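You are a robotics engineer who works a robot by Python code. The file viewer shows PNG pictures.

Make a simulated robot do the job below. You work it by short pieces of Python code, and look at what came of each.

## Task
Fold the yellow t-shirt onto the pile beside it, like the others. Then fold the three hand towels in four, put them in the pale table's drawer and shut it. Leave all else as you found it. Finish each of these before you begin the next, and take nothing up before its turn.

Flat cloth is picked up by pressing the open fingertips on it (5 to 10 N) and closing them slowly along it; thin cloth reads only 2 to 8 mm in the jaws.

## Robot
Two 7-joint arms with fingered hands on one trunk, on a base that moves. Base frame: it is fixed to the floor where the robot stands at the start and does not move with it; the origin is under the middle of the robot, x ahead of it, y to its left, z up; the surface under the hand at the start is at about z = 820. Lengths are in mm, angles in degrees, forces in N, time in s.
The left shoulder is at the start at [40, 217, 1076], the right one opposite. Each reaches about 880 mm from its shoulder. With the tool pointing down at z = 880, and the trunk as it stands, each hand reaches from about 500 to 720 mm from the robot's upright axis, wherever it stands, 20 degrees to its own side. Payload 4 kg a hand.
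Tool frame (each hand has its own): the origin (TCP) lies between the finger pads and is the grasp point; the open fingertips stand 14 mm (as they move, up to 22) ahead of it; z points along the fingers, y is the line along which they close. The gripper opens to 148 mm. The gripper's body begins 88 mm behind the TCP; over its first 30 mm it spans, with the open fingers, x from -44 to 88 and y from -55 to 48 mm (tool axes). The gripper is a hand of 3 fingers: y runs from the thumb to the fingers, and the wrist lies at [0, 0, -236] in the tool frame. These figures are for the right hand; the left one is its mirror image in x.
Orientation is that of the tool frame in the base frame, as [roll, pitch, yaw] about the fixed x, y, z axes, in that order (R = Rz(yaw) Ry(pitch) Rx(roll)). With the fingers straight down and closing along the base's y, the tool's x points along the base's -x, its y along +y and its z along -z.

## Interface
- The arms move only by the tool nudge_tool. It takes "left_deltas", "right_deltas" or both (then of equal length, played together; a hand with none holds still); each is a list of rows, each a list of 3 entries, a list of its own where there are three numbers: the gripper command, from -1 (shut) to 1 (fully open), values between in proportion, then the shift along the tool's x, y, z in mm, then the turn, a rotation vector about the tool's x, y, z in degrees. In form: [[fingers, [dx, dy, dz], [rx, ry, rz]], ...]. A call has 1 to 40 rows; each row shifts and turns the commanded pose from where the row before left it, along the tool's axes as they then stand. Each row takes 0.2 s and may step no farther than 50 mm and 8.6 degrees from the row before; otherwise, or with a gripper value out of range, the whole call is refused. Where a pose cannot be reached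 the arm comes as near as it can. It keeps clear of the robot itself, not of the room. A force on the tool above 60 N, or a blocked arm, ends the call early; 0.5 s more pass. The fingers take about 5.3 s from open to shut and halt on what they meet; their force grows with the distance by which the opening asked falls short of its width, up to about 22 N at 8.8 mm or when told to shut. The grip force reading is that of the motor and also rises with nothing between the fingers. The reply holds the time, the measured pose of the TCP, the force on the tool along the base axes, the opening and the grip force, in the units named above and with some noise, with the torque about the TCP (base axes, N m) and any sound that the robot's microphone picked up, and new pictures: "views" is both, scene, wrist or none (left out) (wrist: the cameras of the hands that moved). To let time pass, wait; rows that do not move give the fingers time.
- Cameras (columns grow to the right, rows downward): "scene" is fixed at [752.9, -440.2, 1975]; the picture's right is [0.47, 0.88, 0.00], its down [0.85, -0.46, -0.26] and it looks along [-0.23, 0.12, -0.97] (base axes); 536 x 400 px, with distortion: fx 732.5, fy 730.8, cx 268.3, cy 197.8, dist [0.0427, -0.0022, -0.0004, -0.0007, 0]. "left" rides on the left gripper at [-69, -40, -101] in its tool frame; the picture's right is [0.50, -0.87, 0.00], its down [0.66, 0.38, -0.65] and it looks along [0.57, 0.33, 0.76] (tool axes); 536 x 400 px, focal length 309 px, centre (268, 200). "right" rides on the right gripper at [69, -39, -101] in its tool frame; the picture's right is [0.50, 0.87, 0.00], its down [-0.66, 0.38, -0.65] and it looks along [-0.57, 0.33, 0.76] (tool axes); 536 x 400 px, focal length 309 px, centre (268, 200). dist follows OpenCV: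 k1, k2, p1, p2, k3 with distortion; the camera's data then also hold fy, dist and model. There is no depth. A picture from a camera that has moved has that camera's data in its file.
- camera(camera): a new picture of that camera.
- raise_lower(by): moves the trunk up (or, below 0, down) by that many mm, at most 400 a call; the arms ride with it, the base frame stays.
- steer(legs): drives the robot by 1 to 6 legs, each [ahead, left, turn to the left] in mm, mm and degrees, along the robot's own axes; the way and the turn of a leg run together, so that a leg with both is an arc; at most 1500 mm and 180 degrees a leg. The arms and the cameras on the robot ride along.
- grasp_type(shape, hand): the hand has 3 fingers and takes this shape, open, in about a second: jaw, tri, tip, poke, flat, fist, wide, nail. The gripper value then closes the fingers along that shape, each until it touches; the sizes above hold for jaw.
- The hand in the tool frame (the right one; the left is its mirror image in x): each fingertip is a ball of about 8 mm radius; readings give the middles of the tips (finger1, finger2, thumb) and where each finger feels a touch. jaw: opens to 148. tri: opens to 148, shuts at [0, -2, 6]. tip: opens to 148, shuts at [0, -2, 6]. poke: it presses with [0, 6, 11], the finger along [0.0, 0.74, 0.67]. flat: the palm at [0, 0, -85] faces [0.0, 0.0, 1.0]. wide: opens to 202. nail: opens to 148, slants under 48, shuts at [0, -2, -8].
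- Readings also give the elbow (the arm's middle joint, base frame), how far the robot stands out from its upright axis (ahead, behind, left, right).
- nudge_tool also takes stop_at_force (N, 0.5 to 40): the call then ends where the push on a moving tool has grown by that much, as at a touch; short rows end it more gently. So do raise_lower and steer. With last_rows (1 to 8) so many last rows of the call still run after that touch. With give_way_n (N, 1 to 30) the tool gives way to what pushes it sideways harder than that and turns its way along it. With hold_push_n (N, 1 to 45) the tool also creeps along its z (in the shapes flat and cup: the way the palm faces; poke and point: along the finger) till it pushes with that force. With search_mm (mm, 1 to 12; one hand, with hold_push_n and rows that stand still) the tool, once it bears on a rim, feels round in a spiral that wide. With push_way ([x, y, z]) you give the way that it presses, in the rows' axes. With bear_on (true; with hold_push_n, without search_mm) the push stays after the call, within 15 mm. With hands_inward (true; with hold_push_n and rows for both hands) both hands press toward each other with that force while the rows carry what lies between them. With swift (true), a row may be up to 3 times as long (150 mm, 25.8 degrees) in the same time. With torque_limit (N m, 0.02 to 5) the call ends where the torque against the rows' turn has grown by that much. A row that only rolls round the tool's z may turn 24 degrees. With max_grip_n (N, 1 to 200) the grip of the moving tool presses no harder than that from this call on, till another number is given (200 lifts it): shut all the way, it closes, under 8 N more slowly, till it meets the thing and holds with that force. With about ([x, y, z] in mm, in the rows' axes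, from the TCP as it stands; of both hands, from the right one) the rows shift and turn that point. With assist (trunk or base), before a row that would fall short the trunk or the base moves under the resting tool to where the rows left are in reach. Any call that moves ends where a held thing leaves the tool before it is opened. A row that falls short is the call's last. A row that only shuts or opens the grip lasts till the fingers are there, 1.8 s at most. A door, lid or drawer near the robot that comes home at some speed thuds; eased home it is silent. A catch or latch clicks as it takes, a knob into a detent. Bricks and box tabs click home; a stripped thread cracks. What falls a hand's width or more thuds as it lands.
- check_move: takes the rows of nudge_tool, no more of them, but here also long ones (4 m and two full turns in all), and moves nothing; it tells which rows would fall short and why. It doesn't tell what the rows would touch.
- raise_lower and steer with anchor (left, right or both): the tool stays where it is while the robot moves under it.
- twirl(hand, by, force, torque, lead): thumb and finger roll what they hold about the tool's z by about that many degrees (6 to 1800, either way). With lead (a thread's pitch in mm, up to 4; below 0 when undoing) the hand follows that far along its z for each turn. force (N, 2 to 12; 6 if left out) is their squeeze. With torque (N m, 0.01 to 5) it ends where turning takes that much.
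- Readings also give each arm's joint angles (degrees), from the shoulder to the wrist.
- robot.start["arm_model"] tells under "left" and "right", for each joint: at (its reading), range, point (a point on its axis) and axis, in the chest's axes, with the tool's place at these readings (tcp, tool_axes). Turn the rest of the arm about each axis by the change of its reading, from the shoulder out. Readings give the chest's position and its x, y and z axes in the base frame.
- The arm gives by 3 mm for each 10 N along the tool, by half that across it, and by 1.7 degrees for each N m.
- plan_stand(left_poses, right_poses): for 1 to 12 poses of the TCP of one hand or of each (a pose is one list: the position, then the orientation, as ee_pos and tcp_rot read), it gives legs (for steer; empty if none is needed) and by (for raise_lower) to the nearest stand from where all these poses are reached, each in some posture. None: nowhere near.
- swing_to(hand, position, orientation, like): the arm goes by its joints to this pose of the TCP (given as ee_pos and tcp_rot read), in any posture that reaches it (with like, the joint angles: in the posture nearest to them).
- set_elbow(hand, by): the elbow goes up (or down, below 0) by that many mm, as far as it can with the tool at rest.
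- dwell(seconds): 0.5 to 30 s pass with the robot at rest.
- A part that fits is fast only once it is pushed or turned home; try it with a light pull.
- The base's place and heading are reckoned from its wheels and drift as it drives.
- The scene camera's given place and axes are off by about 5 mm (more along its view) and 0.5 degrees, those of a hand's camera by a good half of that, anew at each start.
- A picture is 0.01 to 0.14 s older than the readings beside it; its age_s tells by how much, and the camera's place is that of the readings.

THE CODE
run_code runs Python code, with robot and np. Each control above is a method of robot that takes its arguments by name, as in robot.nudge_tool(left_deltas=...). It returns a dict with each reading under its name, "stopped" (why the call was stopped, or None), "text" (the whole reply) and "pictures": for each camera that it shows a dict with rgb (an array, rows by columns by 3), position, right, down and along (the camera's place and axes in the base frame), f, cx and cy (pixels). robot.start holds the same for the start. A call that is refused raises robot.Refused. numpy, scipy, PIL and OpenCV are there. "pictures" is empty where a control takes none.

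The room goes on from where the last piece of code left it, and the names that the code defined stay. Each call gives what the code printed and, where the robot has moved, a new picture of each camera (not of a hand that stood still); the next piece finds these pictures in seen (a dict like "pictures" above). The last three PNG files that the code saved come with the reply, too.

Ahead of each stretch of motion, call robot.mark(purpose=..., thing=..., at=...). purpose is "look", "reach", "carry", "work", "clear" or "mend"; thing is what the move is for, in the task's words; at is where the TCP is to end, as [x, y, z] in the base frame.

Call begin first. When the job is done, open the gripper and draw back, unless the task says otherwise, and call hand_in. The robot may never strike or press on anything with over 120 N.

Request:
begin()

```text
The code runs in /workdir/runs/start0.
time_s: 0.0
left_ee_pos: [449.1, -56.6, 1029.3]
left_tcp_rot: [179.9, -0.1, -180.0]
left_wrist_force: [0.0, 0.0, 0.0]
left_ft_torque: [0.0, 0.0, 0.0]
left_opening: 147.9
left_gripper_force: 0.1
left_shape: jaw
left_fingertips: [[-70.4, 40.3, 6.1], [70.9, 41.2, 6.6], [0.4, -82.3, 5.7]]
left_joint angles: [117.3, 4.1, -92.9, 83.4, -99.8, 112.7, -47.8]
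left_elbow: [366.0, 213.0, 1243.0]
right_ee_pos: [355.2, -439.2, 960.4]
right_tcp_rot: [179.9, -0.1, -180.0]
right_wrist_force: [0.0, 0.0, 0.0]
right_ft_torque: [0.0, 0.0, 0.0]
right_opening: 147.9
right_gripper_force: 0.2
right_shape: jaw
right_fingertips: [[70.8, 40.9, 5.3], [-71.2, 41.4, 5.8], [0.0, -82.9, 6.5]]
right_joint angles: [104.7, 80.4, -82.1, 115.6, -131.7, 140.1, 73.4]
right_elbow: [126.0, -572.0, 1103.0]
trunk travel left (down, up): [-245.0, 260.0]
robot x, y, heading: [-0.5, -1.5, -0.0]
stands out: [540.0, 280.0, 280.0, 640.0]
chest position: [4.1, -2.4, 1074.9]
chest axes: [[1.0, 0.0, -0.0038], [0.0, 1.0, 0.0022], [0.0038, -0.0022, 1.0]]
at 0 s; pictures: scene, right, left
```

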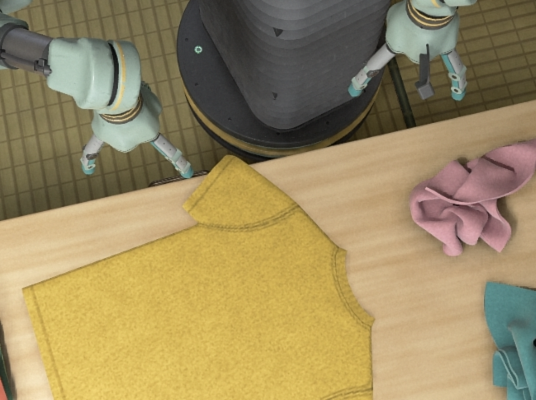

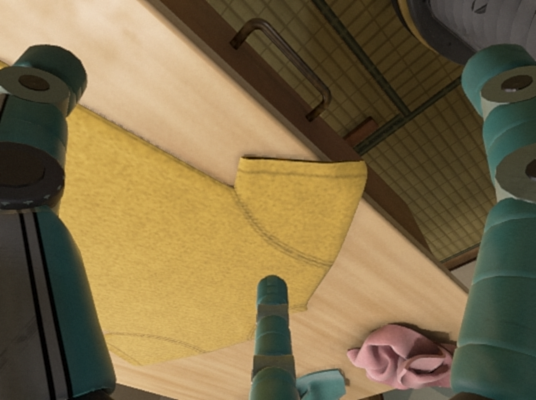

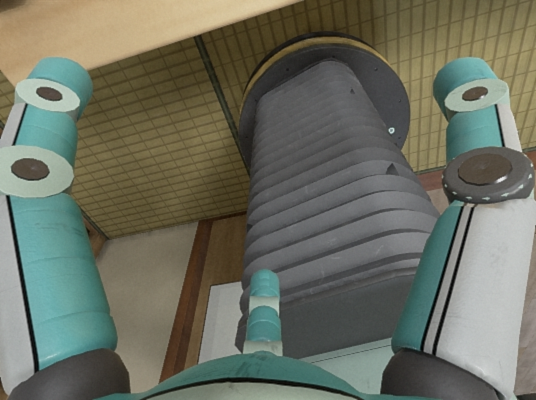

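```python
import json, os
print(robot.start.keys())
for k,v in robot.start.items():
    if k not in('pictures','text'): print(k, v)
for c,p in robot.start['pictures'].items():
    print(c, {k:(v if k!='rgb' else v.shape) for k,v in p.items()})
print(os.listdir('.'))
print([m for m in dir(robot) if not m.startswith('_')])
```

```text
dict_keys(['stopped', 'text', 'time_s', 'left_ee_pos', 'left_tcp_rot', 'left_wrist_force', 'left_ft_torque', 'left_opening', 'left_gripper_force', 'left_shape', 'left_fingertips', 'left_joint angles', 'left_elbow', 'right_ee_pos', 'right_tcp_rot', 'right_wrist_force', 'right_ft_torque', 'right_opening', 'right_gripper_force', 'right_shape', 'right_fingertips', 'right_joint angles', 'right_elbow', 'trunk travel left (down, up)', 'robot x, y, heading', 'stands out', 'chest position', 'chest axes', 'pictures', 'arm_model'])
stopped None
time_s 0.0
left_ee_pos [449.1, -56.6, 1029.3]
left_tcp_rot [179.9, -0.1, -180.0]
left_wrist_force [0.0, 0.0, 0.0]
left_ft_torque [0.0, 0.0, 0.0]
left_opening 147.9
left_gripper_force 0.1
left_shape jaw
left_fingertips [[-70.4, 40.3, 6.1], [70.9, 41.2, 6.6], [0.4, -82.3, 5.7]]
left_joint angles [117.3, 4.1, -92.9, 83.4, -99.8, 112.7, -47.8]
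left_elbow [366.0, 213.0, 1243.0]
right_ee_pos [355.2, -439.2, 960.4]
right_tcp_rot [179.9, -0.1, -180.0]
right_wrist_force [0.0, 0.0, 0.0]
right_ft_torque [0.0, 0.0, 0.0]
right_opening 147.9
right_gripper_force 0.2
right_shape jaw
right_fingertips [[70.8, 40.9, 5.3], [-71.2, 41.4, 5.8], [0.0, -82.9, 6.5]]
right_joint angles [104.7, 80.4, -82.1, 115.6, -131.7, 140.1, 73.4]
right_elbow [126.0, -572.0, 1103.0]
trunk travel left (down, up) [-245.0, 260.0]
robot x, y, heading [-0.5, -1.5, -0.0]
stands out [540.0, 280.0, 280.0, 640.0]
chest position [4.1, -2.4, 1074.9]
chest axes [[1.0, 0.0, -0.0038], [0.0, 1.0, 0.0022], [0.0038, -0.0022, 1.0]]
arm_model {'left': {'at': [117.33, 4.14, -92.9, 83.43, -99.84, 112.69, -47.77], 'range': [[-66.0, 170.0], [-23.0, 147.0], [-147.0, 147.0], [2.0, 144.0], [-164.0, 164.0], [-164.0, 164.0], [-172.0, 172.0]], 'point': [[35.9, 148.8, 0.6], [35.9, 219.0, 0.5], [132.8, 227.0, 51.0], [361.5, 215.8, 168.6], [404.3, 134.2, 186.3], [439.9, -51.1, 194.5], [440.2, -51.3, 139.5]], 'axis': [[0.0, -1.0, 0.0022], [-0.4625, 0.002, 0.8866], [-0.8843, -0.0733, -0.4611], [0.4586, 0.0485, -0.8873], [-0.188, 0.9812, -0.0435], [0.5791, 0.643, 0.5013], [-0.0058, 0.0035, 1.0]], 'slides': [False, False, False, False, False, False, False], 'tcp': [441.2, -52.0, -41.2], 'tool_axes': [[-1.0, 0.0, -0.0058], [0.0, 1.0, -0.0035], [0.0058, -0.0035, -1.0]]}, 'right': {'at': [104.71, 80.4, -82.08, 115.56, -131.75, 140.05, 73.38], 'range': [[-66.0, 170.0], [-23.0, 147.0], [-147.0, 147.0], [2.0, 144.0], [-164.0, 164.0], [-164.0, 164.0], [-172.0, 172.0]], 'point': [[35.9, -144.0, 1.3], [35.9, -214.1, 1.4], [53.6, -322.2, 6.4], [122.0, -569.2, 29.5], [204.8, -542.7, 64.8], [346.5, -434.1, 126.6], [346.8, -434.2, 71.6]], 'axis': [[0.0, -1.0, 0.0022], [0.2576, -0.0022, -0.9662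], [0.1611, -0.9859, 0.0452], [-0.3864, -0.0209, 0.9221], [0.7498, 0.5751, 0.3272], [0.2507, 0.8281, -0.5014], [0.0059, -0.0033, -1.0]], 'slides': [False, False, False, False, False, False, False], 'tcp': [347.9, -434.8, -109.1], 'tool_axes': [[-1.0, 0.0, -0.0059], [0.0001, 1.0, -0.0033], [0.0059, -0.0033, -1.0]]}}
scene {'position': array([ 752.9, -440.2, 1975. ]), 'right': array([0.4708, 0.8823, 0.    ]), 'down': array([ 0.8529, -0.4551, -0.2559]), 'along': array([-0.2257,  0.1205, -0.9667]), 'f': 732.5, 'cx': 268.3, 'cy': 197.8, 'fy': 730.8, 'dist': array([ 0.0427, -0.0022, -0.0004, -0.0007,  0.    ]), 'model': 'radial', 'age_s': 0.102, 'rgb': (400, 536, 3)}
right {'position': array([ 286.1, -479.8, 1061.7]), 'right': array([-0.4995,  0.8664,  0.0016]), 'down': array([0.6565, 0.3773, 0.6533]), 'along': array([ 0.5654,  0.3273, -0.7572]), 'f': 308.7, 'cx': 268.0, 'cy': 200.0, 'age_s': 0.021, 'rgb': (400, 536, 3)}
left {'position': array([ 517.8,  -96.8, 1130.5]), 'right': array([-5.007e-01, -8.656e-01,  2.000e-04]), 'down': array([-0.6538,  0.3784,  0.6553]), 'along': array([-0.5673,  0.3279, -0.7554]), 'f': 308.7, 'cx': 268.0, 'cy': 200.0, 'age_s': 0.026, 'rgb': (400, 536, 3)}
['now.json', '.link', '.new', '.mark', '.shown', 'printed.txt', 'pics']
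['Refused', 'start']
at 0 s; pictures: none, as the robot has not moved
```

```python
import cv2
from PIL import Image, ImageDraw
from scipy.spatial.transform import Rotation as Rot
np.set_printoptions(precision=1, suppress=True, linewidth=160)
def Kof(p): 
    return np.array([[p['f'],0,p['cx']],[0,p.get('fy',p['f']),p['cy']],[0,0,1.]])
def Rof(p): return np.array([p['right'],p['down'],p['along']],float)
def ray(p,u,v):
    d=p.get('dist',None)
    n=cv2.undistortPoints(np.array([[[u,v]]],float),Kof(p),np.array(d,float) if d is not None else None)[0,0]
    return Rof(p).T@np.array([n[0],n[1],1.])
def px2w(p,u,v,z=820):
    r=ray(p,u,v); o=np.array(p['position'],float)
    return o+r*(z-o[2])/r[2]
def w2px(p,P):
    P=np.atleast_2d(np.array(P,float)); c=(P-np.array(p['position'],float))@Rof(p).T
    x=c[:,0]/c[:,2]; y=c[:,1]/c[:,2]
    d=p.get('dist',None)
    if d is not None:
        r2=x*x+y*y; k=1+d[0]*r2+d[1]*r2*r2+d[4]*r2**3
        x,y=x*k+2*d[2]*x*y+d[3]*(r2+2*x*x), y*k+d[2]*(r2+2*y*y)+2*d[3]*x*y
    u=p['f']*x+p['cx']; v=p.get('fy',p['f'])*y+p['cy']
    u[c[:,2]<=1]=-1e4; v[c[:,2]<=1]=-1e4
    return np.stack([u,v],1)
def tri(obs):
    A=np.zeros((3,3));b=np.zeros(3)
    for p,u,v in obs:
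        r=ray(p,u,v); r/=np.linalg.norm(r); M=np.eye(3)-np.outer(r,r); A+=M; b+=M@np.array(p['position'],float)
    X=np.linalg.solve(A,b)
    return X,[w2px(p,X)[0]-[u,v] for p,u,v in obs]
def big(p,name,s=2,box=None):
    im=Image.fromarray(p['rgb'])
    if box: im=im.crop(box)
    im=im.resize((int(im.width*s),int(im.height*s)),Image.BICUBIC); im.save(name)
def top(p,name,xr=(200,1300),yr=(-1200,400),z=820,res=1.5,grid=100,pts=None):
    # picture: up = +x, left = +y
    xs=np.arange(xr[1],xr[0],-res); ys=np.arange(yr[1],yr[0],-res)
    Y,X=np.meshgrid(ys,xs); P=np.stack([X.ravel(),Y.ravel(),np.full(X.size,z)],1)
    uv=w2px(p,P).astype(np.float32)
    im=cv2.remap(p['rgb'],uv[:,0].reshape(X.shape),uv[:,1].reshape(X.shape),cv2.INTER_CUBIC)
    if name is None: return im
    im=Image.fromarray(im); d=ImageDraw.Draw(im,'RGBA')
    for x in range(int(np.ceil(xr[0]/grid)*grid),xr[1],grid):
        r=(xr[1]-x)/res; d.line([(0,r),(im.width,r)],fill=(255,255,255,70)); d.text((2,r),str(x),fill=(255,0,0,255))
    for y in range(int(np.ceil(yr[0]/grid)*grid),yr[1],grid):
        c=(yr[1]-y)/res; d.line([(c,0),(c,im.height)],fill=(255,255,255,70)); d.text((c+2,2),str(y),fill=(255,0,0,255))
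    for q in (pts if pts is not None else []):
        c=(yr[1]-q[1])/res; r=(xr[1]-q[0])/res; d.ellipse([c-3,r-3,c+3,r+3],outline=(255,0,0,255))
    im.save(name)
S0=robot.start['pictures']
big(S0['scene'],'a.png',2.2)
top(S0['scene'],'b.png',xr=(0,1100),yr=(-900,300),res=1.2)
big(S0['right'],'c.png',2.2)
```

```text
at 0 s; pictures: a.png, b.png, c.png
```

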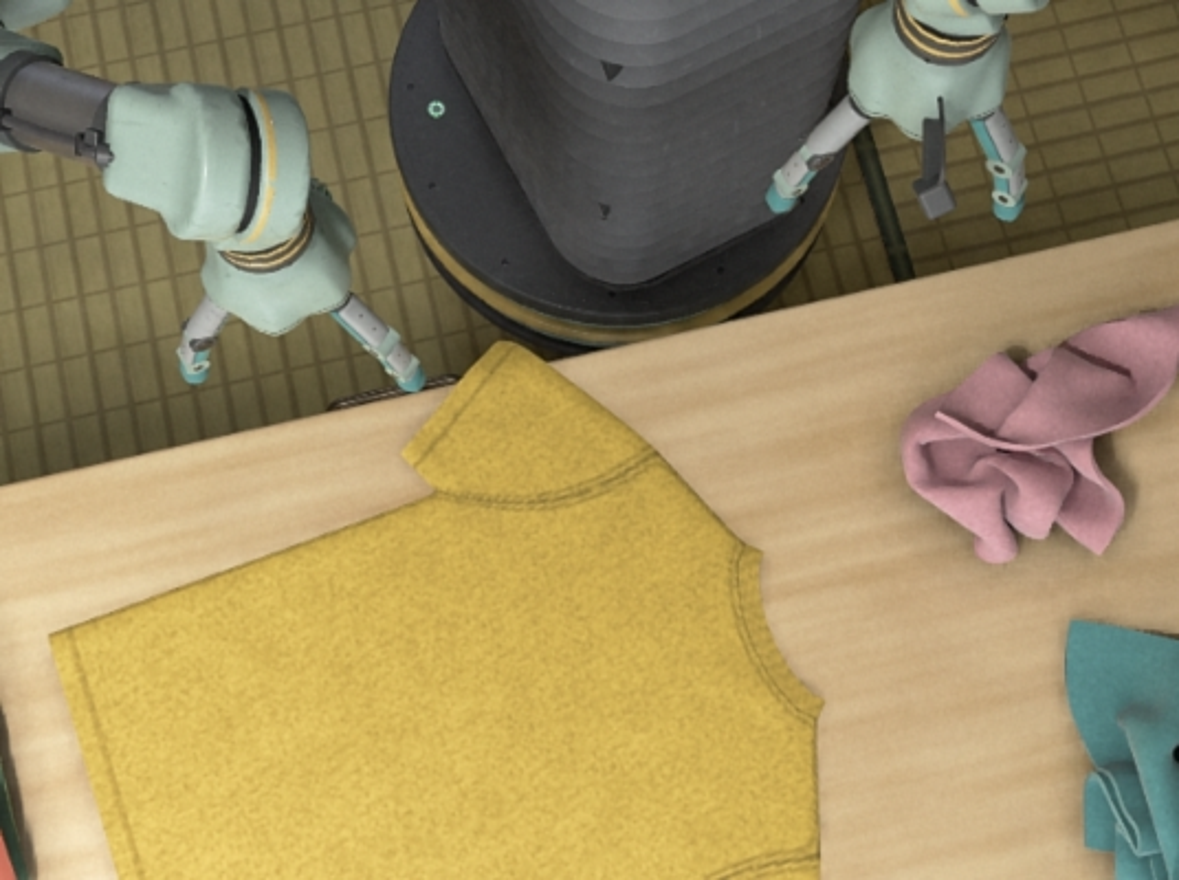

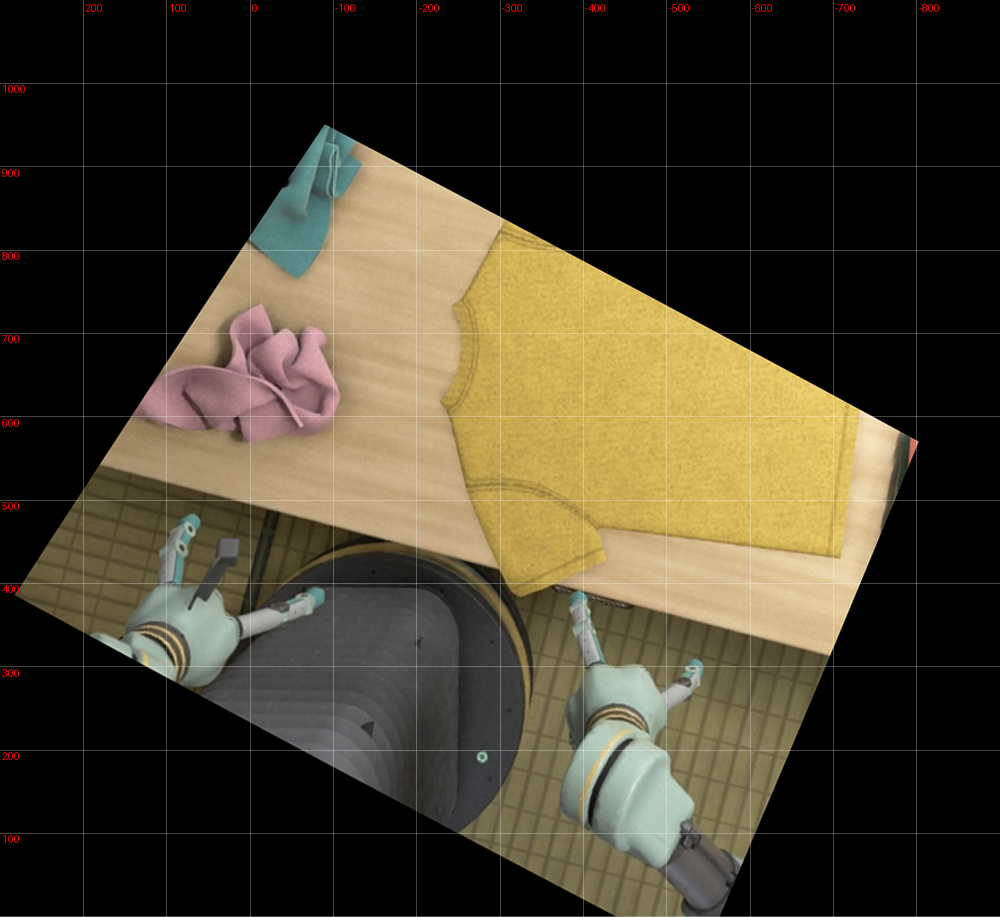

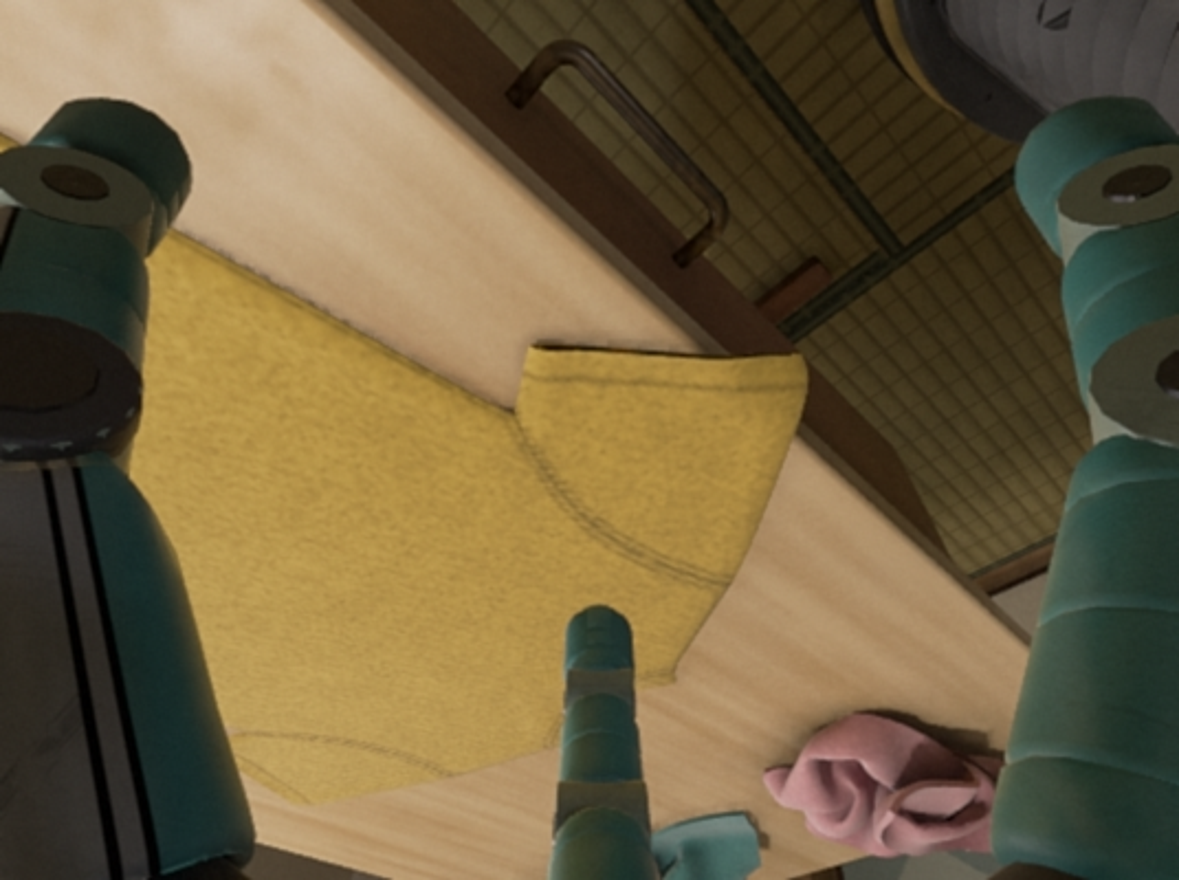

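```python
top(S0['right'],'a.png',xr=(200,1400),yr=(-1000,500),res=1.4)
s=2.2
prs=[((402,455),(530,347)),((435,493),(514,411)),((762,550),(676,682)),((657,452),(731,582)),((1070,621),(750,813))]
for a,b in prs:
    print(tri([(S0['scene'],a[0]/s,a[1]/s),(S0['right'],b[0]/s,b[1]/s)]))
for a in [(0,487),(1179,220),(50,634),(435,493),(402,455),(502,341),(762,550),(823,708),(820,857),(118,878)]:
    print(a,px2w(S0['scene'],a[0]/s,a[1]/s))
big(S0['left'],'c.png',2)
```

```text
(array([ 432. , -425. ,  824.1]), [array([ 0.6, -0.5]), array([-1.3, -0.4])])
(array([ 468.2, -415.8,  821. ]), [array([ 0.9, -0.7]), array([-1.8, -0.5])])
(array([ 617.7, -225.4,  825.9]), [array([ 0.9, -1.5]), array([-1.9, -0.4])])
(array([ 517. , -257.1,  823.3]), [array([ 0.8, -1.4]), array([-2.2, -0.3])])
(array([762.6, -53.8, 827.3]), [array([ 2. , -4.3]), array([-4.1, -0.9])])
(0, 487) [ 314.9 -695.2  820. ]
(1179, 220) [544.8 180.9 820. ]
(50, 634) [ 431.6 -705.8  820. ]
(435, 493) [ 468.4 -417.5  820. ]
(402, 455) [ 431.2 -426.   820. ]
(502, 341) [ 387.1 -320.2  820. ]
(762, 550) [ 618.5 -226.8  820. ]
(823, 708) [ 737.7 -245.1  820. ]
(820, 857) [ 824.7 -298.4  820. ]
(118, 878) [ 608.8 -730.6  820. ]
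at 0 s; pictures: a.png, c.png
```

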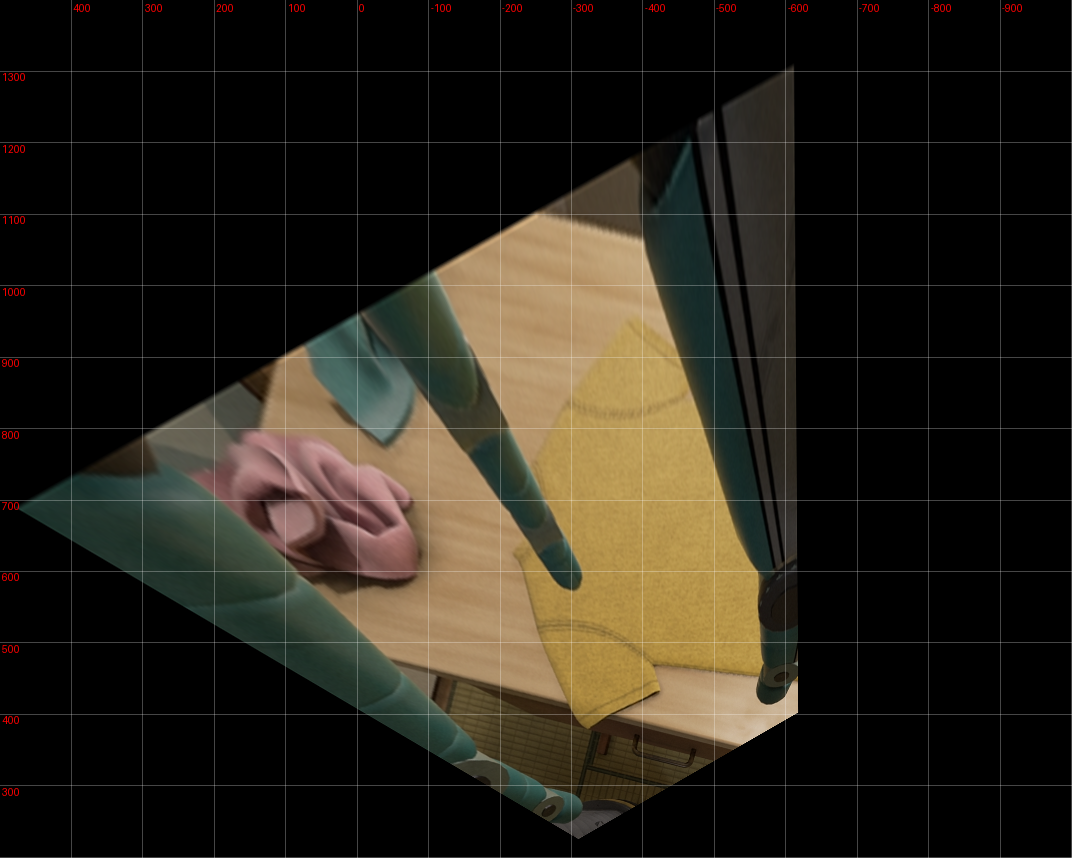

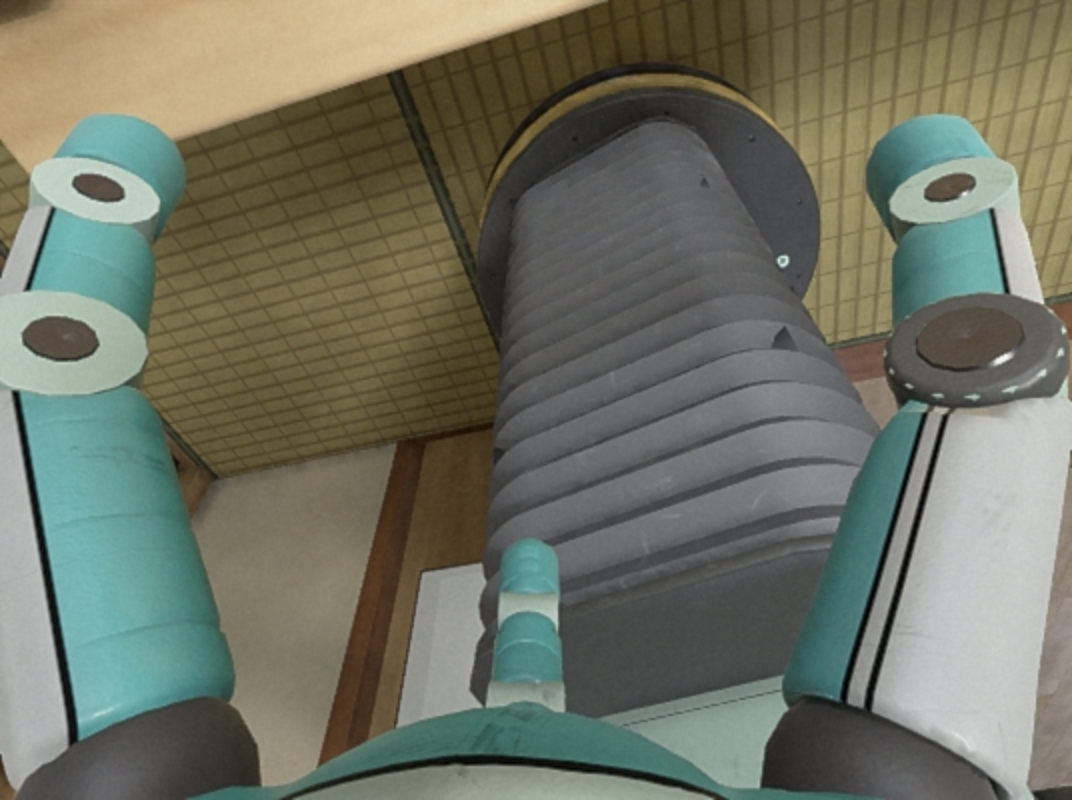

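```python
from scipy.optimize import least_squares
AM=robot.start['arm_model']
def fk(h,q,full=False):
    m=AM[h]; R=np.eye(3); t=np.zeros(3); pts=[]
    for i in range(7):
        a=np.array(m['axis'][i]); a=a/np.linalg.norm(a); p=np.array(m['point'][i])
        pts.append(R@p+t)
        Ri=cv2.Rodrigues(a*np.radians(q[i]-m['at'][i]))[0]
        t=R@(p-Ri@p)+t; R=R@Ri
    P=R@np.array(m['tcp'])+t; T=R@np.array(m['tool_axes']).T
    return (P,T,np.array(pts)) if full else (P,T)
def ik(h,P,T,q0=None,w=0.02):
    m=AM[h]; rg=np.array(m['range']); lo=rg[:,0]+2; hi=rg[:,1]-2
    q0=np.clip(np.array(m['at'] if q0 is None else q0,float),lo+.01,hi-.01)
    def f(q):
        p,t=fk(h,q); e=cv2.Rodrigues(t@T.T)[0].ravel()
        return np.r_[p-P,e*300,w*(q-q0)]
    r=least_squares(f,q0,bounds=(lo,hi),max_nfev=40)
    return r.x,np.linalg.norm(r.fun[:3]),np.degrees(np.linalg.norm(r.fun[3:6])/300)
def Rrpy(r): return Rot.from_euler('xyz',r,degrees=True).as_matrix()
def rpy(R): return Rot.from_matrix(R).as_euler('xyz',degrees=True)
def Rz(a): return Rot.from_euler('z',a,degrees=True).as_matrix()
DOWN=np.diag([-1.,1,-1])
for h in ('left','right'):
    P,T,pts=fk(h,AM[h]['at'],True); print(h,P,pts, np.linalg.norm(np.diff(pts,axis=0),axis=1))
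    A=np.array(AM[h]['axis']); print([round(float(np.degrees(np.arccos(A[i]@A[i+1]))),1) for i in range(6)])
r=robot.check_move(right_deltas=[[1,[-100,-100,-100],[0,0,0]]]); print(r['text']); print(r.keys())
r=robot.plan_stand(left_poses=[[520,-300,834,180,0,180],[900,-350,834,180,0,180]],right_poses=[[450,-690,834,180,0,180],[800,-740,834,180,0,180]]); print(r['text'])
```

```text
left [441.2 -52.  -41.2] [[ 35.9 148.8   0.6]
 [ 35.9 219.    0.5]
 [132.8 227.   51. ]
 [361.5 215.8 168.6]
 [404.3 134.2 186.3]
 [439.9 -51.1 194.5]
 [440.2 -51.3 139.5]] [ 70.2 109.6 257.4  93.8 188.9  55. ]
[90.0, 90.0, 90.0, 90.0, 60.0, 60.0]
right [ 347.9 -434.8 -109.1] [[  35.9 -144.     1.3]
 [  35.9 -214.1    1.4]
 [  53.6 -322.2    6.4]
 [ 122.  -569.2   29.5]
 [ 204.8 -542.7   64.8]
 [ 346.5 -434.1  126.6]
 [ 346.8 -434.2   71.6]] [ 70.1 109.7 257.3  93.8 188.9  55. ]
[90.0, 90.0, 90.0, 90.0, 60.0, 60.0]
every row is in reach
right fingertips at the last pose, as now bent (base frame): [[383.0, -497.0, 1056.0], [525.0, -497.0, 1056.0], [454.0, -620.0, 1056.0]]
dict_keys(['stopped', 'text', 'every row is in reach', 'right fingertips at the last pose, as now bent (base frame)', 'pictures'])
legs: None
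by: None
at 0 s; pictures: scene
```

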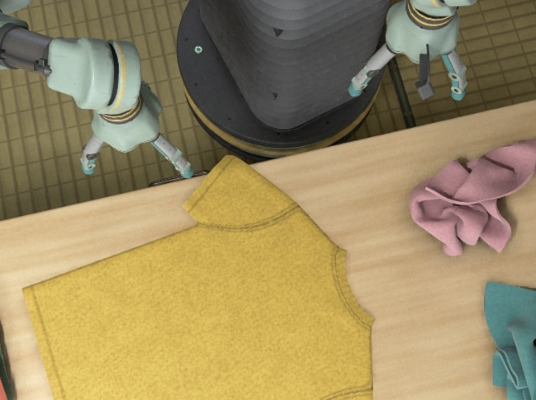

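```python
import time
rng=np.random.default_rng(0)
def reach_ok(h,P,T,seeds):
    best=None
    for s in seeds:
        q,e,a=ik(h,P,T,s,w=0.002)
        if e<2 and a<1: return q
    return None
seeds=[AM['right']['at'],[90,45,-80,80,-110,120,0],[60,20,-40,80,-90,100,0],[100,60,-90,90,-100,110,-90]]
t0=time.time()
for cz in (1075,1150,1230):
    print('chest',cz)
    for x in range(750,199,-50):
        row=''
        for y in range(200,-701,-100):
            q=reach_ok('right',np.array([x-4,y,834-cz]),DOWN,seeds)
            row+=' %4s'%('.' if q is None else int(q[5]))
        print(x,row)
print(time.time()-t0)
```

```text
chest 1075
750     .    .    .    .    .    .    .    .    .    .
700     .    .    .    .    .    .    .    .    .    .
650     .    .  107  104  105  111  110    .    .    .
600     .  105  103  100  100  110  113  110    .    .
550     .  108   98   95   96  103  112  110  109    .
500     .  105   92   92   95   99  110  110  109    .
450   106  100   98   93   94   98  107  109  108  108
400   102  101  102  103  102   99  102  108  108  107
350   105  100  104  106  108  108  106  107  107  107
300   108  114  114  111    .    .  109  107  107  107
250     .  131  133    .    .    .  106  108  114  111
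200     .  144    .    .    .    .    .  111  124  116
chest 1150
750     .    .    .    .    .    .    .    .    .    .
700     .    .    .    .    .    .    .    .    .    .
650     .    .    .   92   92   99  101    .    .    .
600     .  100   89   89   88   96  101   99    .    .
550     .   88   84   84   85   89  100   98   99    .
500     .   88   80   82   83   85   97   97   97    .
450    93   89   89   81   80   82   92   94   94   97
400    97   94   97   94   89   83   86   92   91   92
350   104   98   99   98   96   93   86   90   89   89
300   110  111  112  106    .   98   94   89   88   87
250   122  125  127    .    .    .   88   87   93   86
200     .  137    .    .    .    .    .   87  102   97
chest 1230
750     .    .    .    .    .    .    .    .    .    .
700     .    .    .    .    .    .    .    .    .    .
650     .    .    .   85   85   89    .    .    .    .
600     .    .   81   78   78   84   91    .    .    .
550     .   83   78   73   74   77   89   87    .    .
500     .   79   71   72   72   72   84   84   85    .
450   103   82   79   70   67   70   78   80   80    .
400   100   85   87   85   77   68   71   76   75   79
350   100   91   94   91   86   78   75   75   71   73
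300   113  104  103   94   87   83   81   70   68   69
250   113  116  116  109    .   90   81   70   70   65
200   121    .    .    .    .    .   71   67   79   65
24.513867139816284
at 0 s; pictures: none, as the robot has not moved
```

```python
s=2.2
print('marks',tri([(S0['scene'],613/s,71/s),(S0['left'],783/2,340/2)]), tri([(S0['scene'],605/s,211/s),(S0['left'],705/2,183/2)]))
print('led',tri([(S0['scene'],436/s,109/s),(S0['left'],783/2,260/2)]))
print('handle',tri([(S0['scene'],340/s,404/s),(S0['right'],570/s,50/s)]), tri([(S0['scene'],480/s,373/s),(S0['right'],720/s,205/s)]))
top(S0['scene'],'a.png',xr=(-700,700),yr=(-1000,800),z=0,res=2)
top(S0['left'],'b.png',xr=(-400,500),yr=(-500,500),z=780,res=1.2)
top(S0['left'],'c.png',xr=(-400,500),yr=(-500,500),z=250,res=1.2)
```

```text
marks (array([ 200.6, -123.2,  759.3]), [array([ 0.4, -1.1]), array([ 0.6, -1.3])]) (array([ 196.4, -126.3,  458. ]), [array([-0., -1.]), array([ 0. , -1.1])])
led (array([ -81.4, -198.2,  254.7]), [array([ 0.1, -0.4]), array([ 0.1, -0.3])])
handle (array([ 345.2, -452.3,  729.7]), [array([-1.1,  0.8]), array([2.4, 1. ])]) (array([ 370.9, -342.9,  707.4]), [array([-1.9,  3. ]), array([5.5, 0.7])])
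at 0 s; pictures: a.png, b.png, c.png
```

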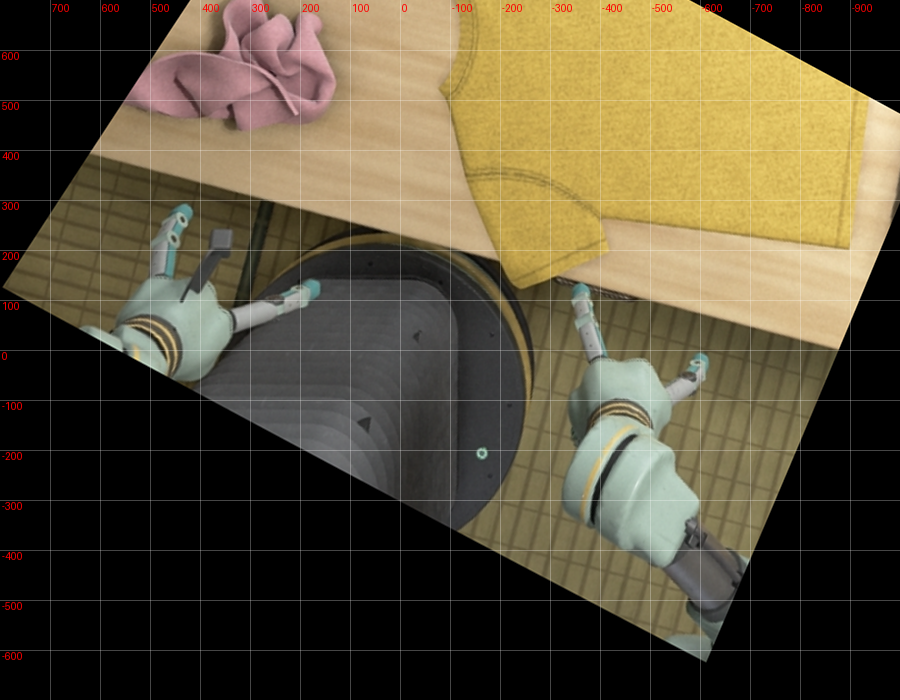

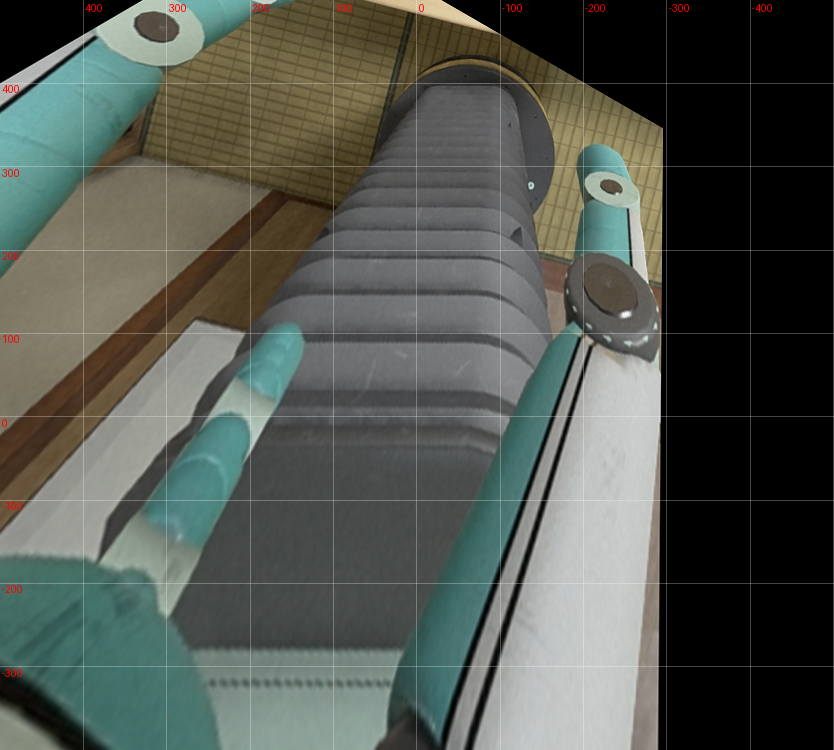

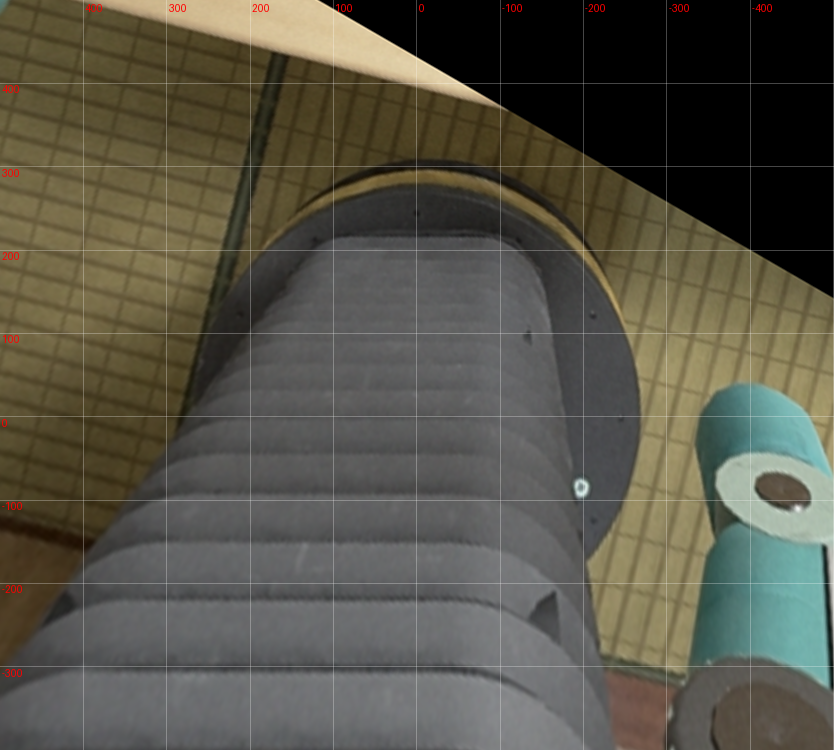

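```python
TH=-14.7
RT=Rz(TH)   # table frame (u ahead, v left) -> base
def T2B(p): return RT@np.array(p,float)
def B2T(p): return RT.T@np.array(p,float)
ST=dict(robot.start)
def upd(r):
    for k,v in r.items():
        if k not in('pictures',): ST[k]=v
    return r
def pose(h): return np.array(ST[h+'_ee_pos'],float),Rrpy(ST[h+'_tcp_rot'])
def show(r=None):
    if r is not None and r.get('stopped'): print('STOPPED',r['stopped'])
    x,y,hd=ST['robot x, y, heading']
    print('t',ST['time_s'],'robot uv',B2T([x,y,0])[:2],'hd',round(hd-TH,1),'chest z',ST['chest position'][2])
    for h in('left','right'):
        P,R=pose(h); Rt=RT.T@R
        print(h,'uvz',B2T(P),'ydir',round(float(np.degrees(np.arctan2(Rt[1,1],Rt[0,1]))),1),'z',np.round(Rt[:,2],2).tolist(),'open',ST[h+'_opening'],'gf',ST[h+'_gripper_force'],'F',B2T(ST[h+'_wrist_force']),'q',np.round(ST[h+'_joint angles']).astype(int).tolist())
def drive(u,v,hd=0,**kw):
    x,y,h0=ST['robot x, y, heading']; dth=TH+hd-h0
    d=T2B([u,v,0])-np.array([x,y,0]); k=np.sinc(np.radians(dth)/2/np.pi)
    leg=Rz(-(h0+dth/2))@d/k
    return upd(robot.steer(legs=[[float(leg[0]),float(leg[1]),float(dth)]],**kw))
robot.mark(purpose='reach',thing='yellow t-shirt',at=[250,-870,1035])
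r=upd(robot.raise_lower(by=75)); 
r=drive(115,-345); print(r['text']); show(r)
```

```text
time_s: 5.0
left_ee_pos: [448.5, -518.3, 1103.3]
left_tcp_rot: [179.9, -0.2, 165.6]
left_wrist_force: [0.2, -0.1, -0.4]
left_ft_torque: [0.02, 0.02, 0.01]
left_opening: 147.9
left_gripper_force: 0.1
left_shape: jaw
left_fingertips: [[-70.4, 40.3, 6.1], [70.9, 41.2, 6.6], [0.4, -82.3, 5.7]]
left_joint angles: [117.4, 4.2, -93.0, 83.4, -99.7, 112.7, -47.8]
left_elbow: [435.0, -237.0, 1317.0]
right_ee_pos: [262.0, -865.6, 1034.7]
right_tcp_rot: [179.9, -0.2, 165.6]
right_wrist_force: [-0.4, 0.0, 0.1]
right_ft_torque: [-0.01, -0.08, 0.0]
right_opening: 147.9
right_gripper_force: 0.1
right_shape: jaw
right_fingertips: [[70.8, 40.9, 5.3], [-71.2, 41.4, 5.8], [0.0, -82.9, 6.5]]
right_joint angles: [105.6, 80.4, -83.0, 115.5, -131.5, 139.9, 73.5]
right_elbow: [7.0, -937.0, 1177.0]
trunk travel left (down, up): [-320.0, 186.0]
robot x, y, heading: [26.6, -355.5, -14.4]
stands out: [540.0, 280.0, 280.0, 640.0]
chest position: [31.2, -355.3, 1148.5]
chest axes: [[0.9684, -0.2493, -0.0038], [0.2494, 0.9684, 0.0018], [0.0032, -0.0027, 1.0]]
t 5.0 robot uv [ 115.9 -337.1] hd 0.3 chest z 1148.5
left uvz [ 565.3 -387.5 1103.3] ydir 90.3 z [-0.0, 0.0, -1.0] open 147.9 gf 0.1 F [ 0.2 -0.  -0.4] q [117, 4, -93, 83, -100, 113, -48]
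right uvz [ 473.1 -770.8 1034.7] ydir 90.3 z [-0.0, 0.0, -1.0] open 147.9 gf 0.1 F [-0.4 -0.1  0.1] q [106, 80, -83, 116, -132, 140, 74]
at 5 s; pictures: scene, right, left
```

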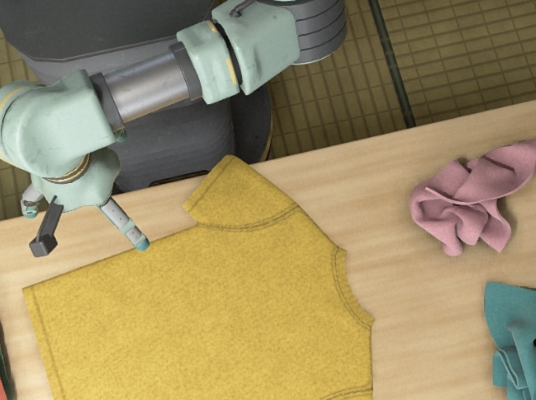

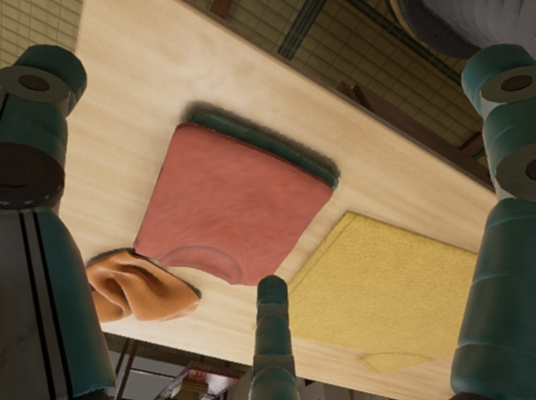

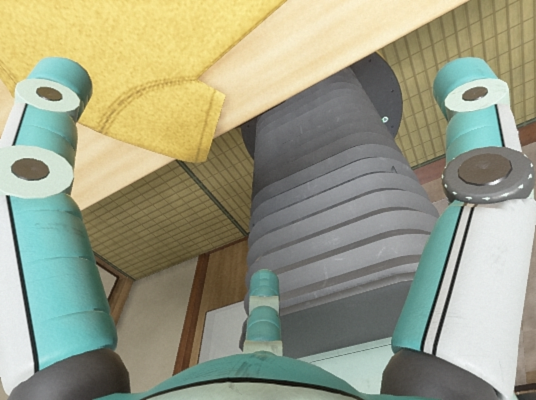

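```python
def topT(p,name,ur=(400,1200),vr=(-1100,400),z=820,res=1.4,grid=100,pts=None,lines=None):
    us=np.arange(ur[1],ur[0],-res); vs=np.arange(vr[1],vr[0],-res)
    V,U=np.meshgrid(vs,us); P=np.stack([U.ravel(),V.ravel(),np.full(U.size,z)],1)@RT.T
    uv=w2px(p,P).astype(np.float32)
    im=cv2.remap(p['rgb'],uv[:,0].reshape(U.shape),uv[:,1].reshape(U.shape),cv2.INTER_CUBIC)
    if name is None: return im
    im=Image.fromarray(im); d=ImageDraw.Draw(im,'RGBA')
    for x in range(int(np.ceil(ur[0]/grid)*grid),ur[1],grid):
        r=(ur[1]-x)/res; d.line([(0,r),(im.width,r)],fill=(255,255,255,70)); d.text((2,r),str(x),fill=(255,0,0,255))
    for y in range(int(np.ceil(vr[0]/grid)*grid),vr[1],grid):
        c=(vr[1]-y)/res; d.line([(c,0),(c,im.height)],fill=(255,255,255,70)); d.text((c+2,2),str(y),fill=(255,0,0,255))
    f=lambda q:((vr[1]-q[1])/res,(ur[1]-q[0])/res)
    for q in (pts if pts is not None else []):
        c,r=f(q); d.ellipse([c-3,r-3,c+3,r+3],outline=(0,0,255,255))
    for L in (lines or []): d.line([f(q) for q in L],fill=(0,0,255,160))
    im.save(name)
def pxT(p,u,v,z=820): return B2T(px2w(p,u,v,z))
P1=dict(seen)
big(P1['right'],'a.png',2.4)
topT(P1['right'],'b.png',vr=(-1150,-50),res=1.0)
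topT(S0['scene'],'c.png',vr=(-750,400),res=1.0)
```

```text
at 5 s; pictures: a.png, b.png, c.png
```

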